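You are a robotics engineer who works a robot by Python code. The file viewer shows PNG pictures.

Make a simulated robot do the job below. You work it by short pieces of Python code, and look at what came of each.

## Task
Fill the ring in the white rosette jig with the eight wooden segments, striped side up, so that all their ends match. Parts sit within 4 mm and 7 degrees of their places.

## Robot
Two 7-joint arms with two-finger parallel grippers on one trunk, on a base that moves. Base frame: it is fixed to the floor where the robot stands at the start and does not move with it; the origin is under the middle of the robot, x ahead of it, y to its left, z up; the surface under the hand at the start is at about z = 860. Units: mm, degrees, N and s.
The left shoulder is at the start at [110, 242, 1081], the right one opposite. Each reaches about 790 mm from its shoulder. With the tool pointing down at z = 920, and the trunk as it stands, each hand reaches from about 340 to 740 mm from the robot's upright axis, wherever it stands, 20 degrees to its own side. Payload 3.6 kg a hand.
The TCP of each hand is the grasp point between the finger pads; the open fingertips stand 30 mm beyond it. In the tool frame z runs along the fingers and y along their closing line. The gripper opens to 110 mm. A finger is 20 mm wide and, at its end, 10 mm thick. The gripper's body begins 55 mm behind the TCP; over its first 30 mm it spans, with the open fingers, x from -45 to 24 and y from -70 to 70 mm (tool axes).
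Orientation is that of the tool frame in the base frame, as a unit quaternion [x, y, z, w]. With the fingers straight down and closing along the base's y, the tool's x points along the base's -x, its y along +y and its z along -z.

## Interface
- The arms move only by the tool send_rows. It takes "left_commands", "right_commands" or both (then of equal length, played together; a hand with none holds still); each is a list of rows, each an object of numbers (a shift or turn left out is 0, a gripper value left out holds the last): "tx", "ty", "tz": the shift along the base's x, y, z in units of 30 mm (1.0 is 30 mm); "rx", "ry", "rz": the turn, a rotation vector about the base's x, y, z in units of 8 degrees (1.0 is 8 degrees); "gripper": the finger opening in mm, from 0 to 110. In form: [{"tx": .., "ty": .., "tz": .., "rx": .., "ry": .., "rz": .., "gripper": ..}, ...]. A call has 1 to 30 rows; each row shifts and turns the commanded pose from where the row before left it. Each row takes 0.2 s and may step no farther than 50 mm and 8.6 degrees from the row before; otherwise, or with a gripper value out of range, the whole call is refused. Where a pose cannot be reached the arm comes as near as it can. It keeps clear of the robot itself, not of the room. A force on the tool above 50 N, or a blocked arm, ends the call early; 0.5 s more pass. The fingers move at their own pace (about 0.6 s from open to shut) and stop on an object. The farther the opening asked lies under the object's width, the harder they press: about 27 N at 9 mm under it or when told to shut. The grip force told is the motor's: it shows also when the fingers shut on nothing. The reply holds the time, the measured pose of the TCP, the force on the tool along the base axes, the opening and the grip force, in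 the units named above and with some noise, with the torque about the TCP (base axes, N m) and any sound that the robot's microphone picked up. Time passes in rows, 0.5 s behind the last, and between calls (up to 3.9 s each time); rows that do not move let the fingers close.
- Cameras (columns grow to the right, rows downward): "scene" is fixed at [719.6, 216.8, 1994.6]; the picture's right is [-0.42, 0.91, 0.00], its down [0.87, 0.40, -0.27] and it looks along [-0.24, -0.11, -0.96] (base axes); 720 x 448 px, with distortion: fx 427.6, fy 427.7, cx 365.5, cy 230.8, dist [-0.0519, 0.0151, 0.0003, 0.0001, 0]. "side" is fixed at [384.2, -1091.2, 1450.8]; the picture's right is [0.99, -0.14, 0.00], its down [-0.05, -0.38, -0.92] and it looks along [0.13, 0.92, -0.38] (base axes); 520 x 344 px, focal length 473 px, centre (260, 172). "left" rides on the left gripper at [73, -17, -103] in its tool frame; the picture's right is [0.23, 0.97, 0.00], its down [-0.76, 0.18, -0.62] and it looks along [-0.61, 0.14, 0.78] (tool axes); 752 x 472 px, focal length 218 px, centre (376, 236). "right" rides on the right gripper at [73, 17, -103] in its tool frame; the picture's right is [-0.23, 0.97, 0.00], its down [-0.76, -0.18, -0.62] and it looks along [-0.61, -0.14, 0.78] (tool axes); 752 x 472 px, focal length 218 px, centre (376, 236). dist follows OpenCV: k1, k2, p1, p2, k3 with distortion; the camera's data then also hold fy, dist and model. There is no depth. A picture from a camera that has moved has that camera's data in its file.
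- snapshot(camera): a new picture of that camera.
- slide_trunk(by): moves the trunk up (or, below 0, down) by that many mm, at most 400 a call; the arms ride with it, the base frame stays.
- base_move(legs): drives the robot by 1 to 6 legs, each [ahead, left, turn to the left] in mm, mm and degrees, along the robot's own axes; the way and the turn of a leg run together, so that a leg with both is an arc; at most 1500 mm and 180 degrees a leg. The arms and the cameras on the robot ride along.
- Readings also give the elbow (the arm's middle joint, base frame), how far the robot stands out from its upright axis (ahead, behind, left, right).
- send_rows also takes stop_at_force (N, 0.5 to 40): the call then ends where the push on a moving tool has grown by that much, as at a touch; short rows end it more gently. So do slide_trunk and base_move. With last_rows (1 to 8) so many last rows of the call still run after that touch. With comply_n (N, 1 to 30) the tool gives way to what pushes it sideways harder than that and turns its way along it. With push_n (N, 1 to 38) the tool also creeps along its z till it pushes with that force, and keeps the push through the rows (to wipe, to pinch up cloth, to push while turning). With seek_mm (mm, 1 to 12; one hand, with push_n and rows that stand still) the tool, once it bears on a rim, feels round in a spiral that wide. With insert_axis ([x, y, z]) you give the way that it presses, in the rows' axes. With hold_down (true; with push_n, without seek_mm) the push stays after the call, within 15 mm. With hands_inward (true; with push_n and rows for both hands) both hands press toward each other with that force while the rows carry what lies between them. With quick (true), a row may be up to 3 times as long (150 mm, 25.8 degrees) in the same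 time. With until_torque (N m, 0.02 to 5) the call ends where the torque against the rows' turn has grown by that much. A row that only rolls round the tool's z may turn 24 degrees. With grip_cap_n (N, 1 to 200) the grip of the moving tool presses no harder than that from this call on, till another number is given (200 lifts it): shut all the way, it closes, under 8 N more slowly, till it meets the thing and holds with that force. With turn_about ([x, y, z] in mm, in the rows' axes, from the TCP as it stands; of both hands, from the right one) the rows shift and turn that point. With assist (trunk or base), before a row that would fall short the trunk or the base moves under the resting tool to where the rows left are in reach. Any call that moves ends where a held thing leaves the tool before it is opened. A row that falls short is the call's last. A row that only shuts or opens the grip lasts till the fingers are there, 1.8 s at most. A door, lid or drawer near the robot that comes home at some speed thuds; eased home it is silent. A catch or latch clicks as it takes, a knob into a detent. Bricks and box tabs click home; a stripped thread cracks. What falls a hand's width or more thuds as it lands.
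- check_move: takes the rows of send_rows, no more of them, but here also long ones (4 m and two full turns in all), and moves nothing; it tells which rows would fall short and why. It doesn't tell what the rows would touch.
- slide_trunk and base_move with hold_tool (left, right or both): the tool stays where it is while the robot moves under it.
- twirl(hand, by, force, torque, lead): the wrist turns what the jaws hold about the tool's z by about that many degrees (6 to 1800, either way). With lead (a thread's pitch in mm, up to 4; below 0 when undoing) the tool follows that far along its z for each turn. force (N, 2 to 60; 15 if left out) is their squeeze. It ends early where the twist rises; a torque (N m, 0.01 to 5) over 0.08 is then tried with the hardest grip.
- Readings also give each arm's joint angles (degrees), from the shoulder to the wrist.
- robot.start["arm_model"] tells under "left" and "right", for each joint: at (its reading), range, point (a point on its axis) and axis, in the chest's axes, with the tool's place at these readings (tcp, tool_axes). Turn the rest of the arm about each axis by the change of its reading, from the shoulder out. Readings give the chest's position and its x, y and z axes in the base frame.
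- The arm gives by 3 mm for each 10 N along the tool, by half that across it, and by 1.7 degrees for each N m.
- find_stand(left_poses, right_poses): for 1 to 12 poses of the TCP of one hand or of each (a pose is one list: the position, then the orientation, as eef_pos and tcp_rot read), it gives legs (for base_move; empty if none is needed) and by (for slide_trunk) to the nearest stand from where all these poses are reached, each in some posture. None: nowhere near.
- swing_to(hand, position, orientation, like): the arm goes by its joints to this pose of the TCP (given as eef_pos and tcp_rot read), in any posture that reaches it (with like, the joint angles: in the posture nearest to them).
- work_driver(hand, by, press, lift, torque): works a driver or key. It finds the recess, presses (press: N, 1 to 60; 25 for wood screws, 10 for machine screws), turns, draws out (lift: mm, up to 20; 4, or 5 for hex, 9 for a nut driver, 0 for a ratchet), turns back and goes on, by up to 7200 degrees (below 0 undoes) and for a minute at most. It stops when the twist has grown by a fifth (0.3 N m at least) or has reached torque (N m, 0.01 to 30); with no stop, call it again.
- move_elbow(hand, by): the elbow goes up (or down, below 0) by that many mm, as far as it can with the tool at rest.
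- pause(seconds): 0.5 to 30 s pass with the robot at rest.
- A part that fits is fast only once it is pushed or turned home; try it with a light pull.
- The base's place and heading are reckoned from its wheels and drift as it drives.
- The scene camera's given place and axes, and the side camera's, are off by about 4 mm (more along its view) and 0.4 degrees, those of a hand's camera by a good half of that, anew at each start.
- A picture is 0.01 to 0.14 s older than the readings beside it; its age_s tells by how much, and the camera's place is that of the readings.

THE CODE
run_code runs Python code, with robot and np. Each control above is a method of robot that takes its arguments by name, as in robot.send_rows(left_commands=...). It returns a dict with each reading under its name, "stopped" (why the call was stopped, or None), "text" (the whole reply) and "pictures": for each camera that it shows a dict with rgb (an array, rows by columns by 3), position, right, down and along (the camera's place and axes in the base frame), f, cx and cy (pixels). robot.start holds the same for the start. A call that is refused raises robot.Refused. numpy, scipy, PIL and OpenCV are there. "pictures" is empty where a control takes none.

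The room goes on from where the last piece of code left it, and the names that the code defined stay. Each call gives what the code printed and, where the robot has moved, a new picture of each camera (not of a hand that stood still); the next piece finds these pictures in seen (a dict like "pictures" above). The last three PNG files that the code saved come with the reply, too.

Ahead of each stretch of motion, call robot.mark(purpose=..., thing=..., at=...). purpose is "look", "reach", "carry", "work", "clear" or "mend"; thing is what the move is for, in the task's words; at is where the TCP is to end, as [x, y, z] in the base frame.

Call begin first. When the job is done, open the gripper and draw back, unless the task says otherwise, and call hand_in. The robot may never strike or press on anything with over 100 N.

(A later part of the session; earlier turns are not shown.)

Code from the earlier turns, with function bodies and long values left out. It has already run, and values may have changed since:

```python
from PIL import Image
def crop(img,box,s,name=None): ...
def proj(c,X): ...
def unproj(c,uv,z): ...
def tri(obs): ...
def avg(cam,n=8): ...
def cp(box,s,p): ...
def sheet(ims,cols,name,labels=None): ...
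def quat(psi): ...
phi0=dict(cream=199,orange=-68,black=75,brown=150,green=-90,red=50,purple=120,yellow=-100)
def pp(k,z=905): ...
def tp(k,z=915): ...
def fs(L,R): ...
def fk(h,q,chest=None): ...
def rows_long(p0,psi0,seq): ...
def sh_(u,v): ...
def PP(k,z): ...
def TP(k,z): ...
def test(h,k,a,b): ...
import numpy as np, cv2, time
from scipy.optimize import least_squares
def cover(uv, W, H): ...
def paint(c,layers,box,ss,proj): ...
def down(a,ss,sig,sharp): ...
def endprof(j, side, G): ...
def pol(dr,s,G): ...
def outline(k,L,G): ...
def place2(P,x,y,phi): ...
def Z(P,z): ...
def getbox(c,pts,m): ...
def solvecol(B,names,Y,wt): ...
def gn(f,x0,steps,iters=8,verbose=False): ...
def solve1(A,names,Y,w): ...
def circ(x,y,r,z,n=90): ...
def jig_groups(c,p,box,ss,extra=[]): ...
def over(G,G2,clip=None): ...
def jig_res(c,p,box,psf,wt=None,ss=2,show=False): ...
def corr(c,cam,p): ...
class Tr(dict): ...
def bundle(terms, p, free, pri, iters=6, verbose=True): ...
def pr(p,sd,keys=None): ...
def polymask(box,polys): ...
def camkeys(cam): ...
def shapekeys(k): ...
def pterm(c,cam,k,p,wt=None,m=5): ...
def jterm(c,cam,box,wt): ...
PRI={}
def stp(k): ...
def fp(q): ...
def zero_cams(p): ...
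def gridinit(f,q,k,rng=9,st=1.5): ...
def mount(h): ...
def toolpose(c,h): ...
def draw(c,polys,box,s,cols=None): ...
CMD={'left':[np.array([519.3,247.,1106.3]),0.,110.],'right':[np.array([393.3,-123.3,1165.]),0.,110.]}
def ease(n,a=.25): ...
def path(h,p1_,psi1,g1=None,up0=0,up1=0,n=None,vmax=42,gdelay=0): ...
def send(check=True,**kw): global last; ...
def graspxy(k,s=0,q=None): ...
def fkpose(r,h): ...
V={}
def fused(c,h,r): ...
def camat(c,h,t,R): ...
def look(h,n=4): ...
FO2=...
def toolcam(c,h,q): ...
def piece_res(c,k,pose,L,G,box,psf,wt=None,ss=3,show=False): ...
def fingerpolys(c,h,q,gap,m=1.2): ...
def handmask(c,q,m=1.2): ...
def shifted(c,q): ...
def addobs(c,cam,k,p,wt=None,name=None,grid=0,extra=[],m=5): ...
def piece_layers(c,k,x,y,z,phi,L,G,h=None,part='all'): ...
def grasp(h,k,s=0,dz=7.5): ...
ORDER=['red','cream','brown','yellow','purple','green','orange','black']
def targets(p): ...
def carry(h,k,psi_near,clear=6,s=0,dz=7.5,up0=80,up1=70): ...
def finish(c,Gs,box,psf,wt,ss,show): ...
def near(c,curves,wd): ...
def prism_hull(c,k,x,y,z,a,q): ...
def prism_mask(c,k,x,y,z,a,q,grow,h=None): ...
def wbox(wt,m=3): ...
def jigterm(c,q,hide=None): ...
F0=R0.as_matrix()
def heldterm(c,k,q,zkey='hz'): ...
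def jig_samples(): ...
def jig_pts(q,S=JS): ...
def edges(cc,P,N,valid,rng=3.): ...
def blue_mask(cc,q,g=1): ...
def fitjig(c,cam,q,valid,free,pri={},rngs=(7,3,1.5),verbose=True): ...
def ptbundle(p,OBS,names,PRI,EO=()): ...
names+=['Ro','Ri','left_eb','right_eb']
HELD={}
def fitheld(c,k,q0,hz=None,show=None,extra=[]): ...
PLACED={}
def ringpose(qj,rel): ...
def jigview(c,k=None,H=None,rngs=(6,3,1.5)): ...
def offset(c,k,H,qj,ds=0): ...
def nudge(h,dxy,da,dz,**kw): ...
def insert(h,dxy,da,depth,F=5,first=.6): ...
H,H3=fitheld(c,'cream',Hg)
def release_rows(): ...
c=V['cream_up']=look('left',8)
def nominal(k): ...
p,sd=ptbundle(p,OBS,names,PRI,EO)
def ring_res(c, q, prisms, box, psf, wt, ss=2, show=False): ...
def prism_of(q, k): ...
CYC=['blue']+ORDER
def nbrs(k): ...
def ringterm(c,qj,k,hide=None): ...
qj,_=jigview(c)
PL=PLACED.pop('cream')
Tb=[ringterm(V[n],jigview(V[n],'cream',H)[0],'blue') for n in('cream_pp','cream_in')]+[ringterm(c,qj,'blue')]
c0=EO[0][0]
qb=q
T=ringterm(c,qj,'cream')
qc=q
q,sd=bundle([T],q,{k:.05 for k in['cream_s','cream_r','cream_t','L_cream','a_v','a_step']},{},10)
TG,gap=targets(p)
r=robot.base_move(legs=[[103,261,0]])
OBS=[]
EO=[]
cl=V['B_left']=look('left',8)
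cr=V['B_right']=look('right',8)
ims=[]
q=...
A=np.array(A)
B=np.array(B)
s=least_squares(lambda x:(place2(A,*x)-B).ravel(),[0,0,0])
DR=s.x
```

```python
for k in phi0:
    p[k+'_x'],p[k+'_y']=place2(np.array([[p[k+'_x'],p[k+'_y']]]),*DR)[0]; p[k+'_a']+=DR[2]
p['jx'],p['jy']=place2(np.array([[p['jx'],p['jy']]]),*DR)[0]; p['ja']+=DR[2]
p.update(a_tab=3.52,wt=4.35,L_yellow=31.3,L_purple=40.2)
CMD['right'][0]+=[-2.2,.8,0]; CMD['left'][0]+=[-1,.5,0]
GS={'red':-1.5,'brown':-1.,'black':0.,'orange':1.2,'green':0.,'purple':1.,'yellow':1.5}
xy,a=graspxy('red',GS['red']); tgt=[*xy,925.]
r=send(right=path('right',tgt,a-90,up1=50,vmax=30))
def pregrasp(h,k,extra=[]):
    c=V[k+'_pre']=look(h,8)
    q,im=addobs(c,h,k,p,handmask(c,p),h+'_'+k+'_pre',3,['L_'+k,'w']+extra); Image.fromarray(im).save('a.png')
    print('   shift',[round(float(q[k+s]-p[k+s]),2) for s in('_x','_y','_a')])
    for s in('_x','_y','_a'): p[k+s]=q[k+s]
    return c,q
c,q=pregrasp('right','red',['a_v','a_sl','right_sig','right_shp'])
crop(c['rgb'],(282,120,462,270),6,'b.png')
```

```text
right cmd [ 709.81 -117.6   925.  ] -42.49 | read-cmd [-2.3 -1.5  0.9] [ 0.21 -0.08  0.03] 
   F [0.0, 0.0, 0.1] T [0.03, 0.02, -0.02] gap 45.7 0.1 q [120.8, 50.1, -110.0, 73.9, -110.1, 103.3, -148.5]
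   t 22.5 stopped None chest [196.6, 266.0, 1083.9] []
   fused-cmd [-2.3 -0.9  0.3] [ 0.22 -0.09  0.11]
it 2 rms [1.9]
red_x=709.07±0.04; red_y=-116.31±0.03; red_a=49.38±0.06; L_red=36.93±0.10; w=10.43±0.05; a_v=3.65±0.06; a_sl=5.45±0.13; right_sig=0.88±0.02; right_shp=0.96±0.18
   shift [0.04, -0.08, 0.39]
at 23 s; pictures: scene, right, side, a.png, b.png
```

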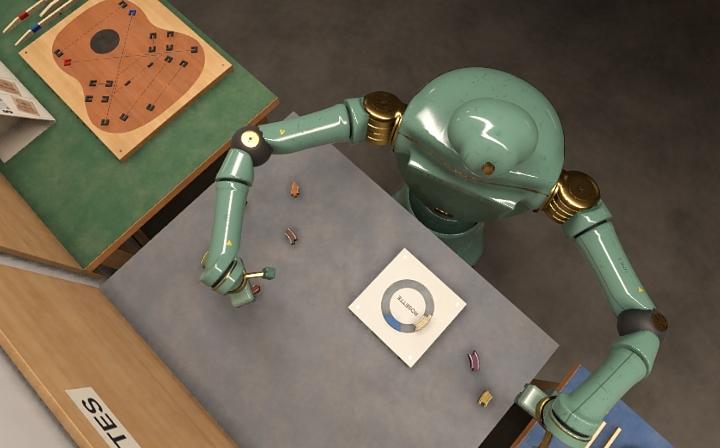

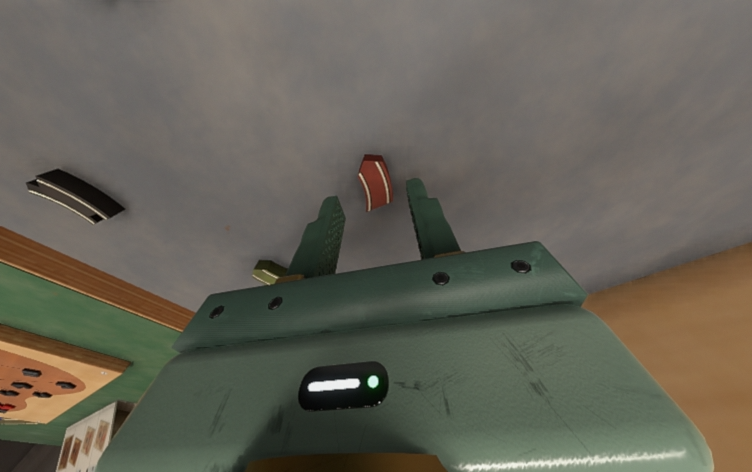

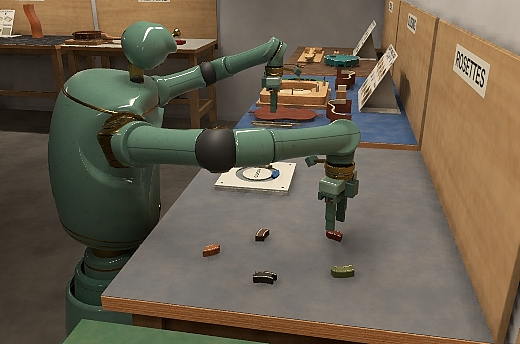

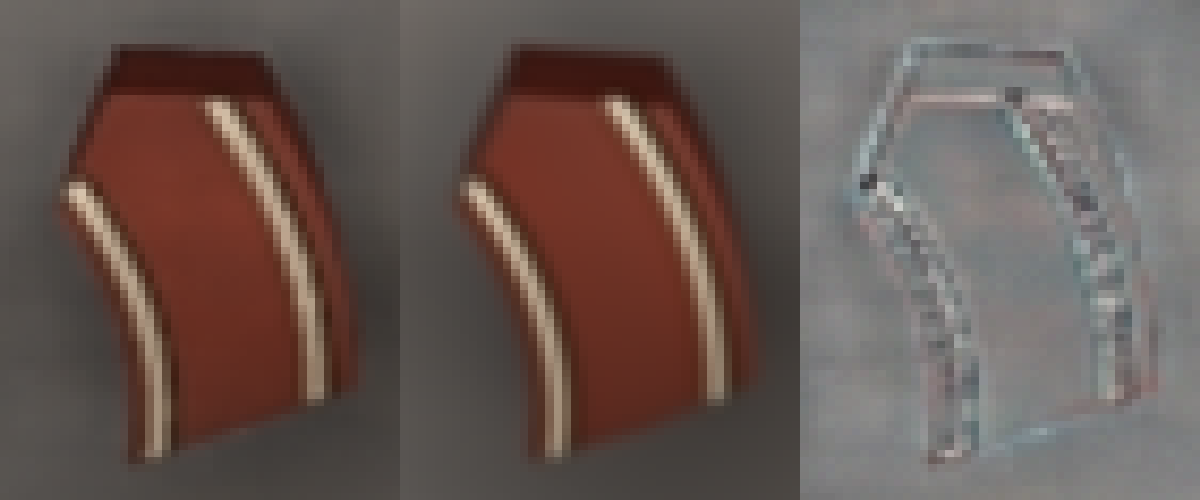

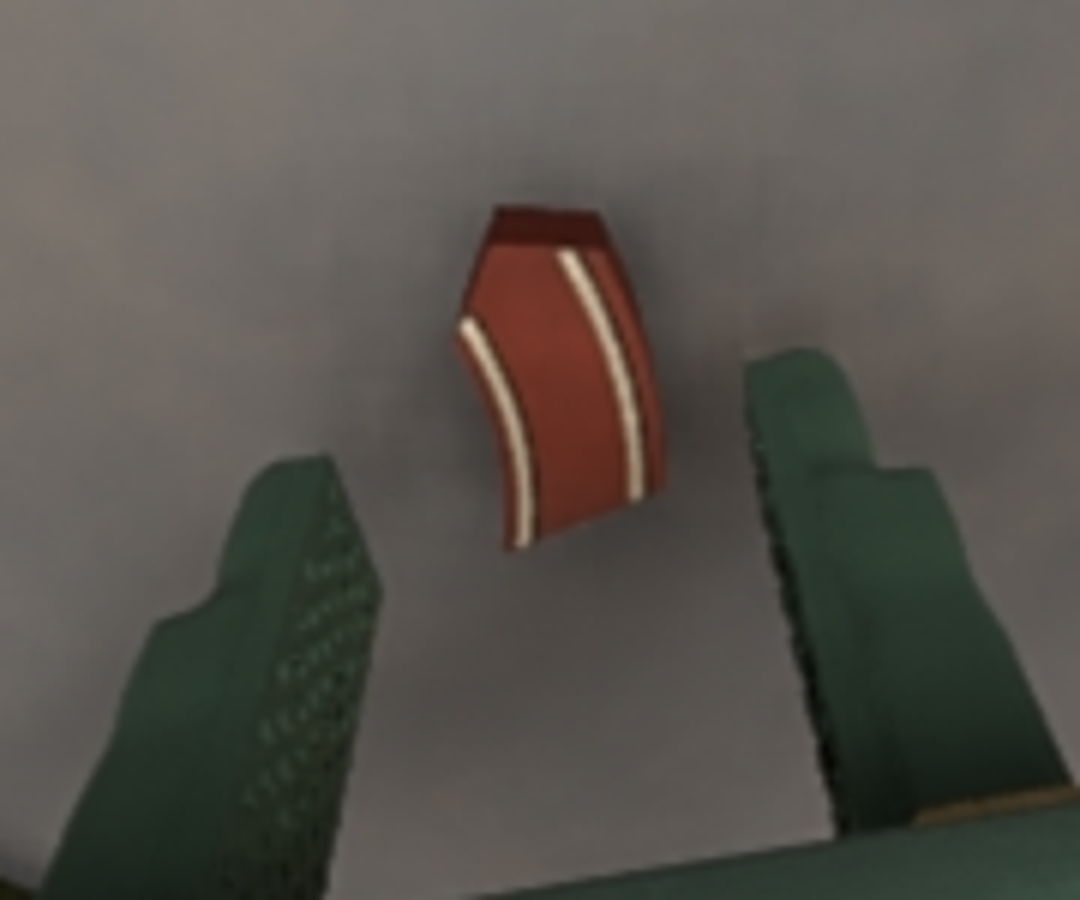

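```python
p.update(right_sig=.72,right_shp=.5,L_red=36.95)
FO2+=[('right',sx,sy,45.7,cp((282,120),6,u)) for sx,sy,u in [(1,-1,(329,453)),(-1,-1,(383,595)),(1,1,(744,363))]]
def grasp(h,k,dz=7.7):
    c=V[k+'_pre']; e=c['T']-c['cmd'][0]
    xy,a=graspxy(k,GS[k]); psi=a+90; psi+=180*round((CMD[h][1]-psi)/180); tgt=np.array([*xy,p['zt']+30+dz])
    robot.mark(purpose='reach',thing=k+' wooden segment',at=[float(v) for v in tgt])
    rows=path(h,tgt-e*[.9,.9,.5],psi,up1=12,vmax=9)+[dict(gripper=14.),dict(tz=0.)]
    r=send(**{h:rows})
    if r is None: return
    c=V[k+'_g']=look(h,8); ha=(p[k+'_a']-psi+180)%360-180; sg=np.sign(ha)
    H0=dict(hx=sg*GS[k],hy=.5*sg,hz=p['zt']+p['h']-c['T'][2],ha=ha); print(H0)
    f,_=heldterm(c,k,{**p,**H0})
    H0=min([{**H0,'hx':H0['hx']+d,'ha':H0['ha']-sg*d} for d in np.arange(-3,3.1,.75)],key=lambda s:np.sum(f({**p,**s})**2))
    HELD[k],_=fitheld(c,k,H0,show='a.png')
    return r
r=grasp('right','red')
```

```text
right cmd [ 711.94 -116.9   897.87] -42.1 | read-cmd [-2.9 -0.6  0.4] [ 0.32 -0.12  0.26] 
   F [0.0, -0.3, 0.7] T [-0.01, -0.01, -0.04] gap 21.7 21.7 q [117.4, 50.1, -109.5, 74.0, -109.9, 99.7, -147.1]
   t 24.6 stopped None chest [196.5, 266.0, 1083.9] ['left_mean force: [-0.48, 0.05, 0.42]', 'right_mean force: [0.15, -0.61, -0.31]']
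   fused-cmd [-3.3 -0.2 -0.1] [ 0.23 -0.09  0.29]
{'hx': np.float64(-1.5), 'hy': np.float64(0.5), 'hz': np.float64(-22.87427241272121), 'ha': np.float64(91.48178740120039)}
hx=-0.28±0.04; hy=0.76±0.02; ha=90.57±0.08
it 2 rms [2.5]
hx=0.10±0.09; hy=0.63±0.03; ha=90.53±0.08; hz=-23.78±0.18
at 25 s; pictures: scene, right, side, a.png
```

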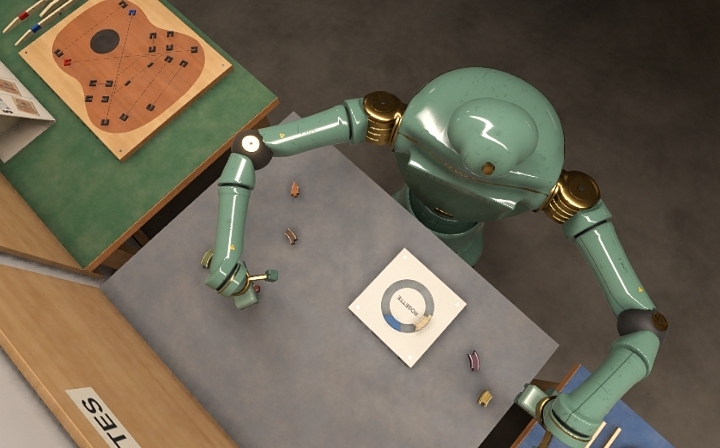

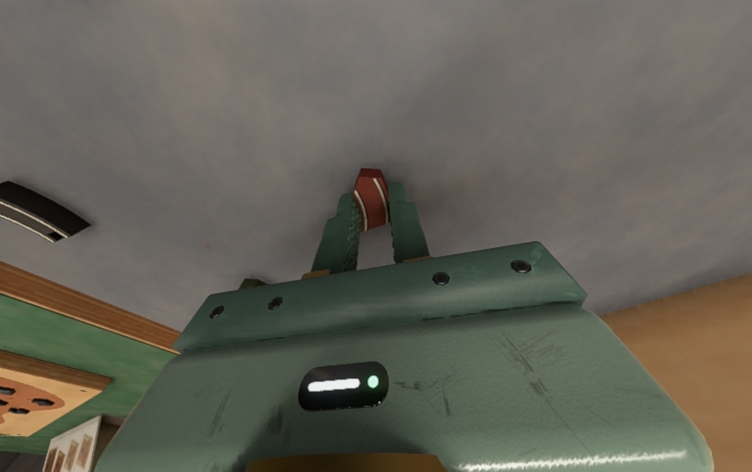

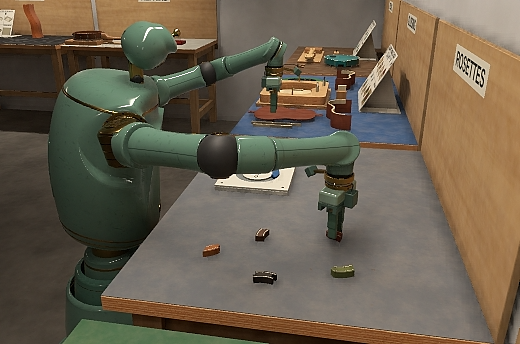

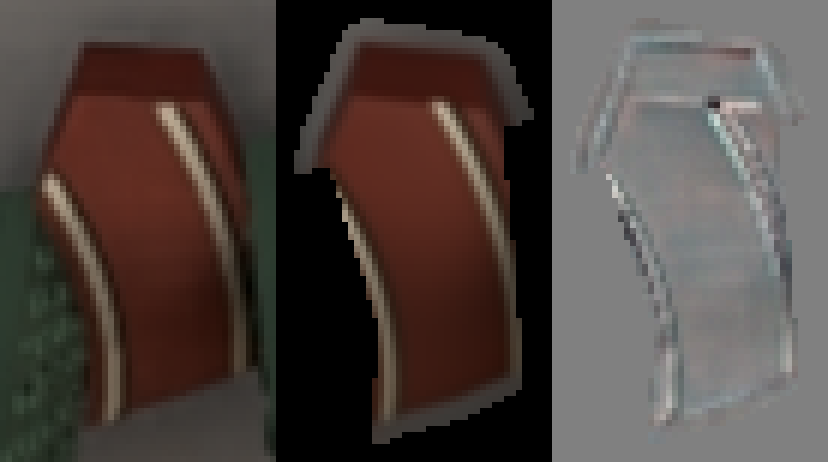

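```python
def aim(k):
    # share the free length evenly among the joints of the open stretch that holds k
    C=2*np.pi*p['Rm']; i=CYC.index(k); a=i-1; b=i+1
    while CYC[a]!='blue' and CYC[a] not in PLACED: a-=1
    while b<9 and CYC[b] not in PLACED: b+=1
    s0=p[CYC[a]+'_s']+p['L_'+CYC[a]]/2; kb=CYC[b%9]; s1=p[kb+'_s']-p['L_'+kb]/2+(C if b==9 else 0)
    g=(s1-s0-sum(p['L_'+n] for n in CYC[a+1:b]))/(b-a)
    s=s0+sum(p['L_'+n]+g for n in CYC[a+1:i])+g+p['L_'+k]/2; TG[k]=np.degrees(s/p['Rm']); p[k+'_s']=s; print(k,'aim s',round(s,2),'gap',round(g,2))
def carry(h,k,psi_near,clear=12,up0=80,up1=70,bias=(0,0)):
    aim(k); H=HELD[k]; a=p['ja']+TG[k]; psi=a-H['ha']; psi+=360*round((psi_near-psi)/360)
    xy=np.array([p['jx'],p['jy']])+p['Rm']*np.array([np.cos(np.radians(a)),np.sin(np.radians(a))])-place2(np.array([[H['hx'],H['hy']]]),0,0,psi)[0]
    z=p['jz']+clear+p['h']-H['hz']
    robot.mark(purpose='carry',thing=k+' wooden segment',at=[float(xy[0]),float(xy[1]),float(z-clear-p['gd'])])
    rows=path(h,[*(xy-bias),z],psi,up0=up0,up1=up1,vmax=36)+[dict(tz=0.)]*2; print(len(rows),'rows')
    return send(**{h:rows})
def measure(h,k,tag,nb=True):
    c=V[k+tag]=look(h,8); c['id']=h+'_'+k+tag
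    H,H3=fitheld(c,k,HELD[k]); qj,e=jigview(c,k,H); c['qj']=qj; EO.append(e+('',))
    hide=prism_mask(corr(camat(c,h,np.zeros(3),F0),h,p),k,H['hx'],H['hy'],H['hz'],H['ha'],p,3); c['hide']=hide
    if nb:
        for n in nbrs(k):
            try:
                T=ringterm(c,qj,n,hide); q,sd=bundle([T],p,{n+s:.05 for s in(('_s','_r','_t') if n!='blue' else('_s','_r'))},{},8,False)
                print('   seen',n,'vs known',{s:f'{q[s]-p[s]:.2f}±{sd[s]:.2f}' for s in sd})
            except Exception as ex: print(n,ex)
    o=offset(c,k,HELD[k],qj); offset(c,k,H,qj)
    crop(c['rgb'],(256,80,496,280),5,'a.png')
    return c,o
r=carry('right','red',-68,bias=(-2,0))
c,o=measure('right','red','_pp')
```

```text
red aim s 41.18 gap 1.18
18 rows
right cmd [628.05 294.51 927.15] -68.48 | read-cmd [-1.7 -1.5  0.8] [ 0.12 -0.22  0.24] 
   F [0.3, -0.1, -0.7] T [-0.01, 0.02, 0.02] gap 21.6 21.9 q [114.5, 5.5, -96.0, 81.4, -112.7, 104.4, -69.6]
   t 28.3 stopped None chest [196.5, 266.2, 1083.9] ['left_mean force: [0.32, -0.29, -0.12]', 'right_mean force: [-0.24, 0.16, -0.22]']
   fused-cmd [-1.  -0.6  0.3] [ 0.09 -0.27  0.28]
hx=-0.10±0.09; hy=0.75±0.02; ha=90.43±0.12
it 2 rms [3.0]
hx=0.42±0.15; hy=0.61±0.04; ha=90.37±0.11; hz=-23.94±0.26
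{'jx': 572.64, 'jy': 273.0, 'jz': 877.41, 'ja': -18.52} 
    [(0, 84, -0.1, 0.11), (1, 90, -0.06, 0.1), (2, 19, 0.15, 0.05), (3, 33, -0.07, 0.06), (4, 44, -0.04, 0.16), (5, 23, -0.07, 0.06)]
   seen blue vs known {'blue_s': '-2.70±4.16', 'blue_r': '-0.58±0.09'}
   seen cream vs known {'cream_s': '0.12±0.03', 'cream_r': '-0.12±0.01', 'cream_t': '0.03±0.03'}
to go: radial -1.25 along 0.86 turn -0.20; xy [-1.49  0.33]; bottom over plate 12.58
to go: radial -1.24 along 1.04 turn -0.06; xy [-1.54  0.49]; bottom over plate 12.58
at 28 s; pictures: scene, right, side, a.png
```

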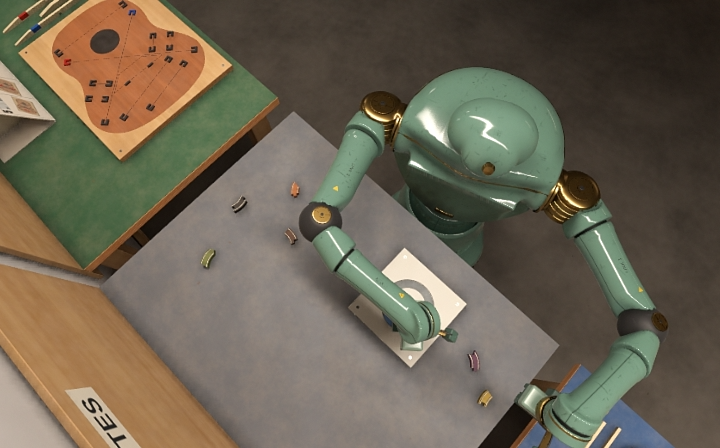

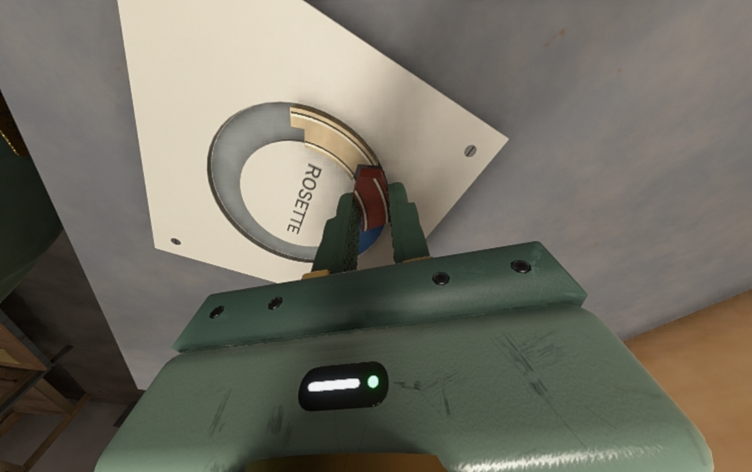

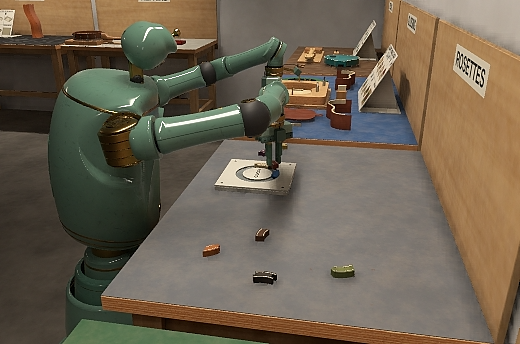

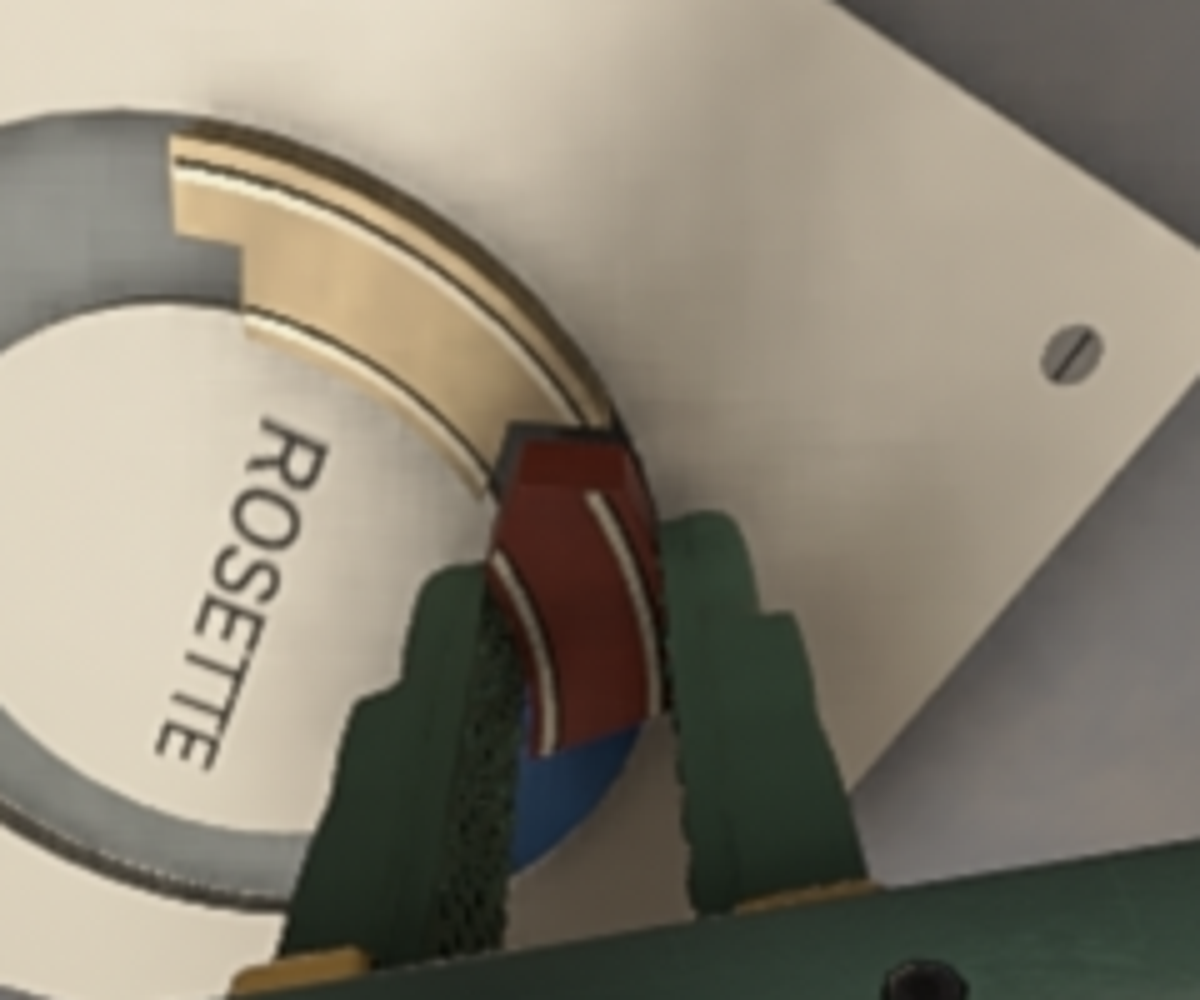

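```python
def nudge(h,dxy,da,dz,F=4):
    fr=[.7,.3,0]; fz=[.2,.3,.5]
    rows=[dict(tx=float(dxy[0]*a/30),ty=float(dxy[1]*a/30),rz=float(da*a/8),tz=float(dz*b/30)) for a,b in zip(fr,fz)]+[dict(tz=0.)]*2
    r=send(**{h:rows},stop_at_force=F)
    if r and r['stopped']: CMD[h][0][2]=r[h+'_eef_pos'][2]
    return r
HELD['red'].update(hx=-.12,hy=.72,ha=90.5,hz=-23.15)
r=nudge('right',[-1.58,.45],-.1,-5)
c,o=measure('right','red','_p2')
```

```text
right cmd [626.47 294.96 922.15] -68.58 | read-cmd [-3.  -1.4  0.7] [ 0.22 -0.29 -0.07] 
   F [0.5, 0.0, -0.2] T [0.01, 0.0, 0.01] gap 21.6 22.0 q [114.1, 5.7, -96.0, 82.3, -113.0, 104.0, -68.4]
   t 29.5 stopped None chest [196.5, 266.2, 1083.9] ['left_mean force: [0.1, 0.46, 0.03]', 'right_mean force: [-0.04, 0.11, 0.0]']
   fused-cmd [-2.2 -1.2  0.4] [ 0.13 -0.3  -0.01]
hx=0.04±0.07; hy=0.72±0.02; ha=90.40±0.11
it 1 rms [3.1]
hx=0.42±0.14; hy=0.62±0.04; ha=90.36±0.11; hz=-23.93±0.26
{'jx': 572.67, 'jy': 273.21, 'jz': 876.67, 'ja': -18.45} 
    [(0, 83, -0.1, 0.11), (1, 88, -0.06, 0.11), (2, 20, 0.09, 0.07), (3, 33, -0.07, 0.05), (4, 44, -0.03, 0.09), (5, 21, 0.03, 0.06)]
   seen blue vs known {'blue_s': '1.54±0.75', 'blue_r': '-0.65±0.08'}
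   seen cream vs known {'cream_s': '0.33±0.03', 'cream_r': '-0.18±0.01', 'cream_t': '-0.30±0.03'}
to go: radial 1.48 along 0.38 turn 0.32; xy [1.23 0.91]; bottom over plate 8.18
to go: radial 1.48 along 0.54 turn 0.43; xy [1.17 1.06]; bottom over plate 8.18
at 30 s; pictures: scene, right, side, a.png
```

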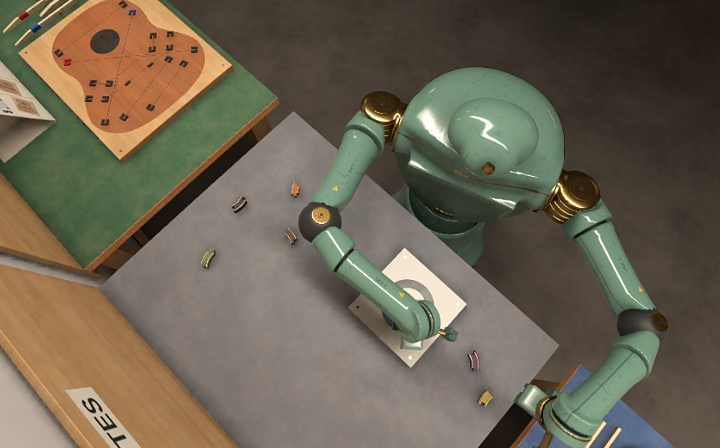

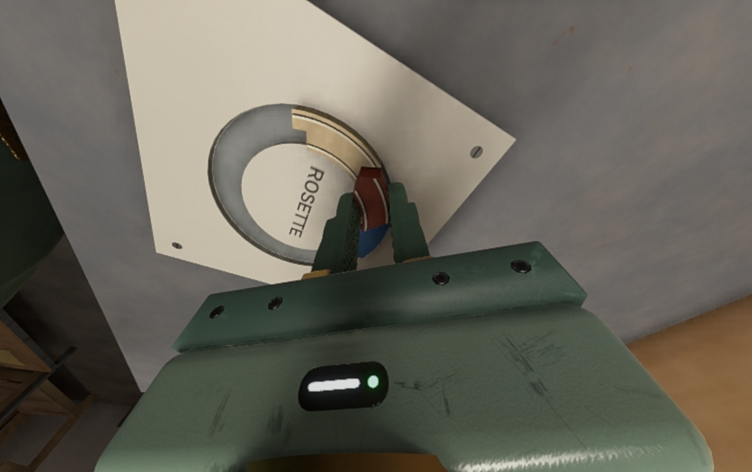

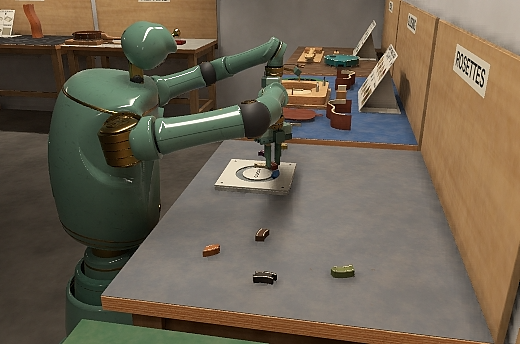

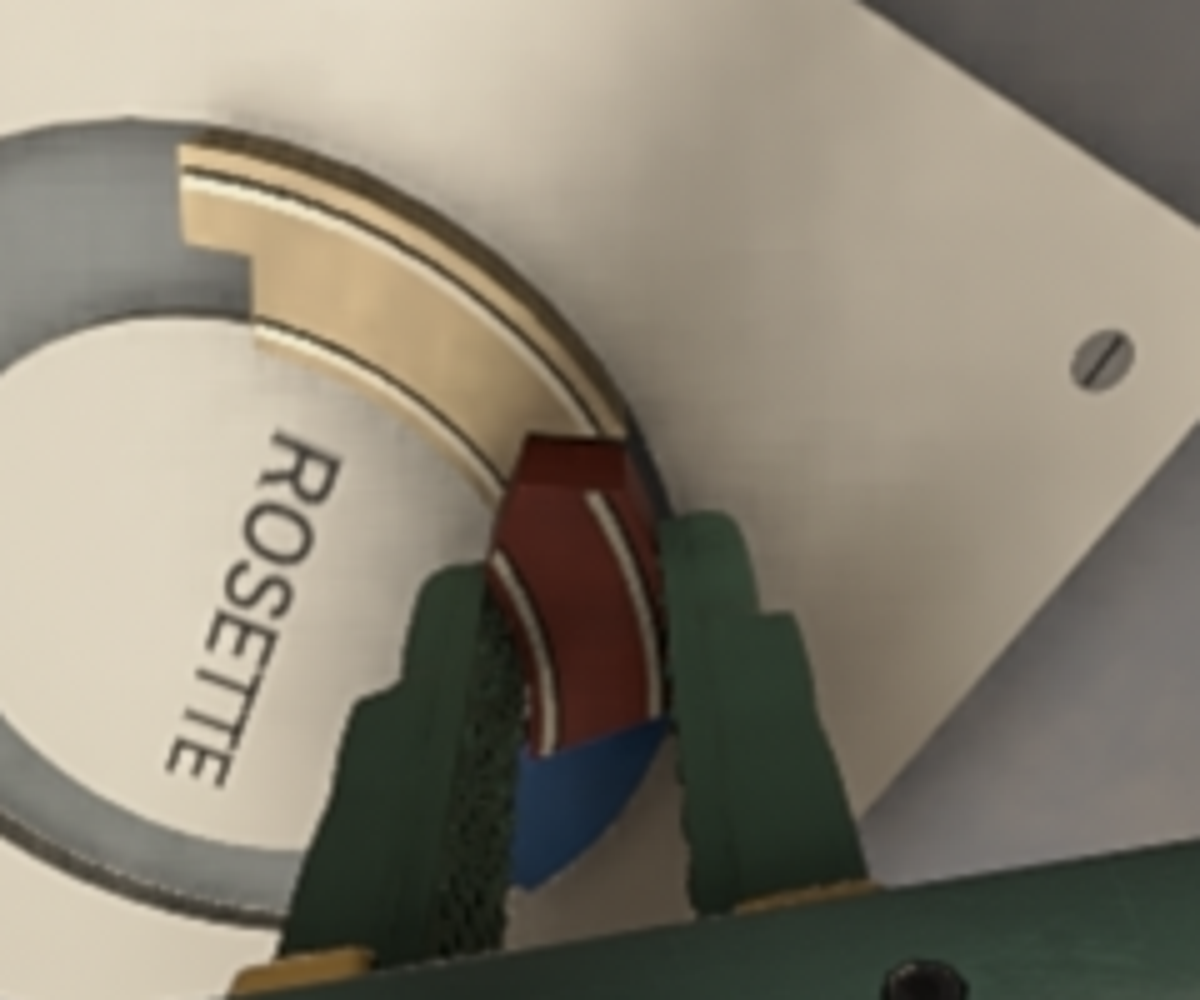

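```python
r=nudge('right',[1.05,.85],.3,-2.)
c,o=measure('right','red','_p3',nb=False)
```

```text
right cmd [627.52 295.81 920.15] -68.28 | read-cmd [-3.  -1.6  1.6] [ 0.06 -0.32  0.14] 
   F [0.7, -0.2, -0.1] T [-0.02, -0.01, 0.02] gap 21.6 21.9 q [113.9, 5.4, -96.2, 81.6, -113.0, 103.9, -69.1]
   t 30.7 stopped None chest [196.5, 266.2, 1083.9] ['left_mean force: [0.22, -0.4, -0.12]', 'right_mean force: [0.24, 0.05, -0.21]']
   fused-cmd [-2.  -1.1  0.8] [ 0.04 -0.28  0.11]
hx=0.23±0.08; hy=0.71±0.02; ha=90.28±0.13
it 1 rms [3.7]
hx=0.68±0.17; hy=0.59±0.04; ha=90.25±0.13; hz=-24.11±0.31
{'jx': 572.35, 'jy': 272.75, 'jz': 876.81, 'ja': -18.51} 
    [(0, 83, -0.05, 0.12), (1, 89, -0.11, 0.11), (2, 19, 0.11, 0.05), (3, 34, -0.07, 0.06), (4, 44, 0.06, 0.17), (5, 21, -0.06, 0.06)]
to go: radial -0.47 along -0.37 turn -0.16; xy [-0.3  -0.52]; bottom over plate 6.41
to go: radial -0.46 along -0.02 turn 0.06; xy [-0.42 -0.19]; bottom over plate 6.41
at 31 s; pictures: scene, side, a.png
```

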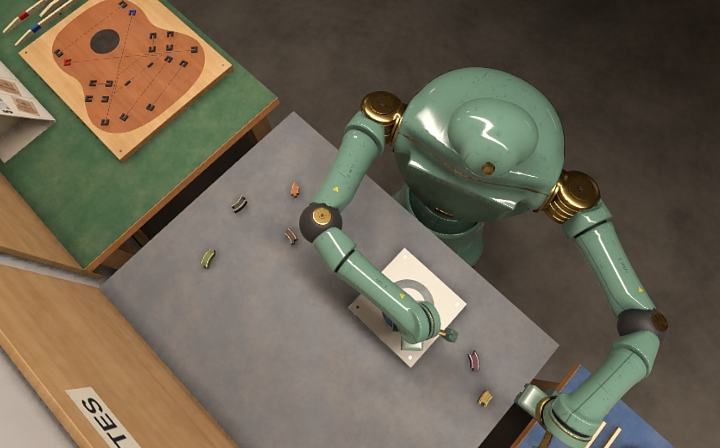

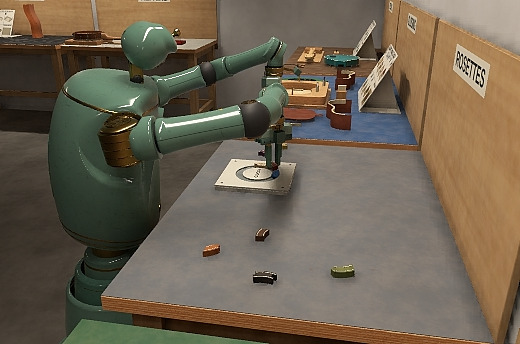

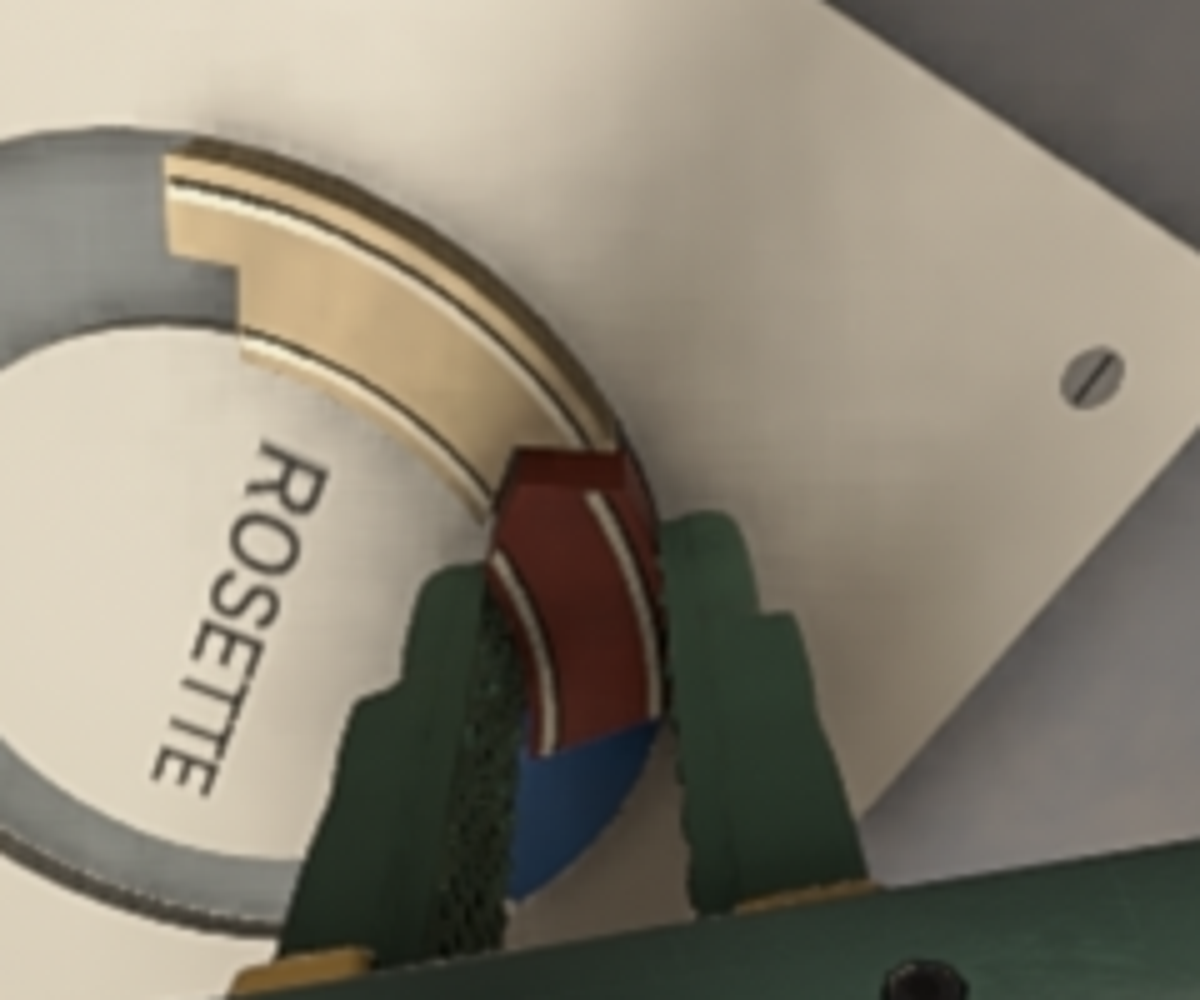

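```python
r=nudge('right',[-.1,-.15],0,-5.2)
c,o=measure('right','red','_p4',nb=False)
```

```text
right cmd [627.42 295.66 914.95] -68.28 | read-cmd [-0.8 -2.   0.3] [ 0.06 -0.32  0.14] 
   F [0.4, 0.4, -1.1] T [0.03, -0.02, 0.0] gap 21.6 21.5 q [113.2, 5.5, -96.5, 81.8, -113.3, 103.2, -68.6]
   t 31.9 stopped None chest [196.6, 266.1, 1083.9] ['left_mean force: [-0.05, 0.27, 0.2]', 'right_mean force: [0.33, -0.1, 0.13]']
   fused-cmd [-1.1 -1.6 -0.3] [ 0.05 -0.29  0.11]
hx=-0.03±0.10; hy=0.69±0.03; ha=90.49±0.16
it 1 rms [5.1]
hx=0.16±0.20; hy=0.64±0.06; ha=90.49±0.16; hz=-23.57±0.41
{'jx': 573.28, 'jy': 272.75, 'jz': 877.22, 'ja': -18.52} 
    [(0, 83, -0.07, 0.11), (1, 89, -0.12, 0.11), (2, 19, 0.07, 0.06), (3, 33, -0.06, 0.05), (4, 43, 0.04, 0.14), (5, 18, -0.04, 0.04)]
to go: radial -0.10 along 0.17 turn -0.16; xy [-0.16  0.12]; bottom over plate -0.36
to go: radial -0.07 along 0.26 turn -0.14; xy [-0.17  0.22]; bottom over plate -0.36
at 32 s; pictures: scene, right, side, a.png
```

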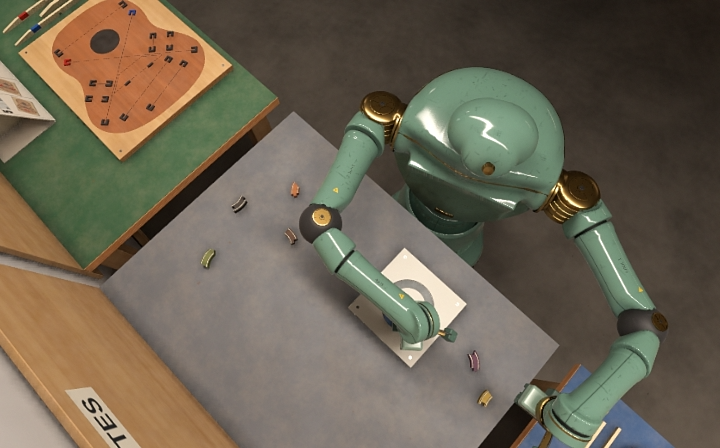

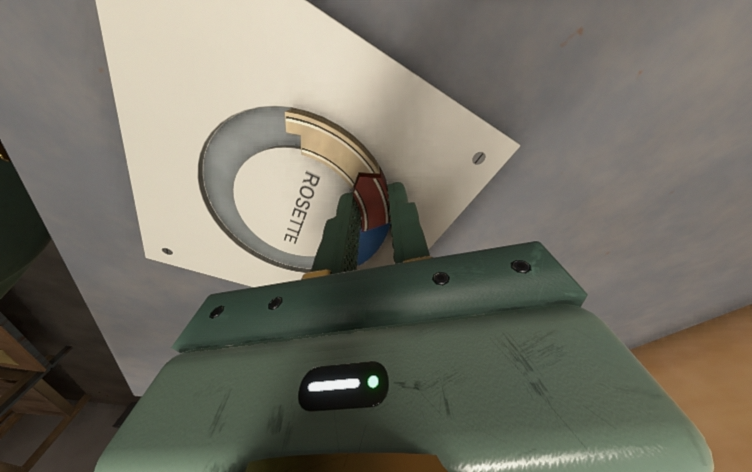

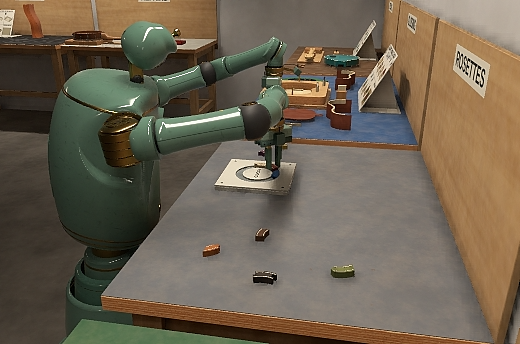

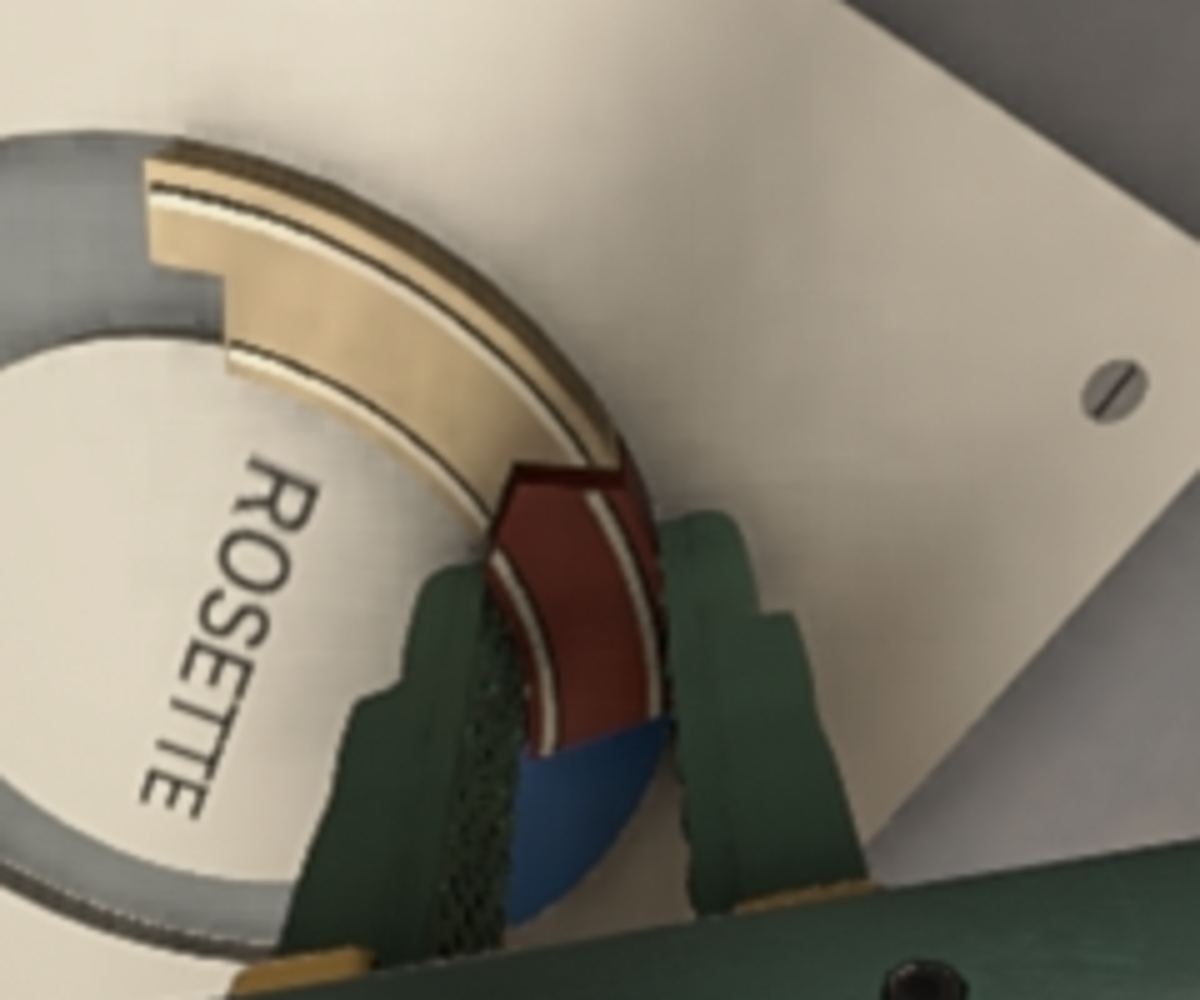

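```python
r=insert('right',[0,0],0,6.4,first=1.5)
c,o=measure('right','red','_in',nb=False)
```

```text
right cmd [627.42 295.66 908.55] -68.28 | read-cmd [-0.8 -1.   1.7] [ 0.06 -0.32  0.14] 
   F [0.1, -0.7, 1.9] T [-0.03, 0.0, -0.01] gap 21.6 21.7 q [112.7, 5.3, -96.8, 81.6, -113.5, 102.8, -68.5]
   t 33.3 stopped None chest [195.4, 264.9, 1084.2] ['left_mean force: [-0.17, 0.14, 0.22]', 'right_mean force: [-1.9, 0.09, 2.16]']
   fused-cmd [-1.3 -1.1  0.8] [ 0.01 -0.24  0.13]
hx=-1.13±0.09; hy=0.62±0.03; ha=91.82±0.17
it 0 rms [5.0]
hx=-1.08±0.21; hy=0.60±0.07; ha=91.83±0.17; hz=-23.28±0.46
{'jx': 573.01, 'jy': 272.5, 'jz': 876.56, 'ja': -18.5} 
    [(0, 83, -0.07, 0.1), (1, 88, -0.12, 0.11), (2, 19, 0.09, 0.07), (3, 33, -0.07, 0.08), (4, 43, 0.03, 0.15), (5, 16, -0.03, 0.04)]
to go: radial -0.36 along -0.47 turn -0.17; xy [-0.15 -0.57]; bottom over plate -4.91
to go: radial -0.26 along -1.48 turn -1.49; xy [ 0.32 -1.47]; bottom over plate -4.92
at 33 s; pictures: scene, right, side, a.png
```

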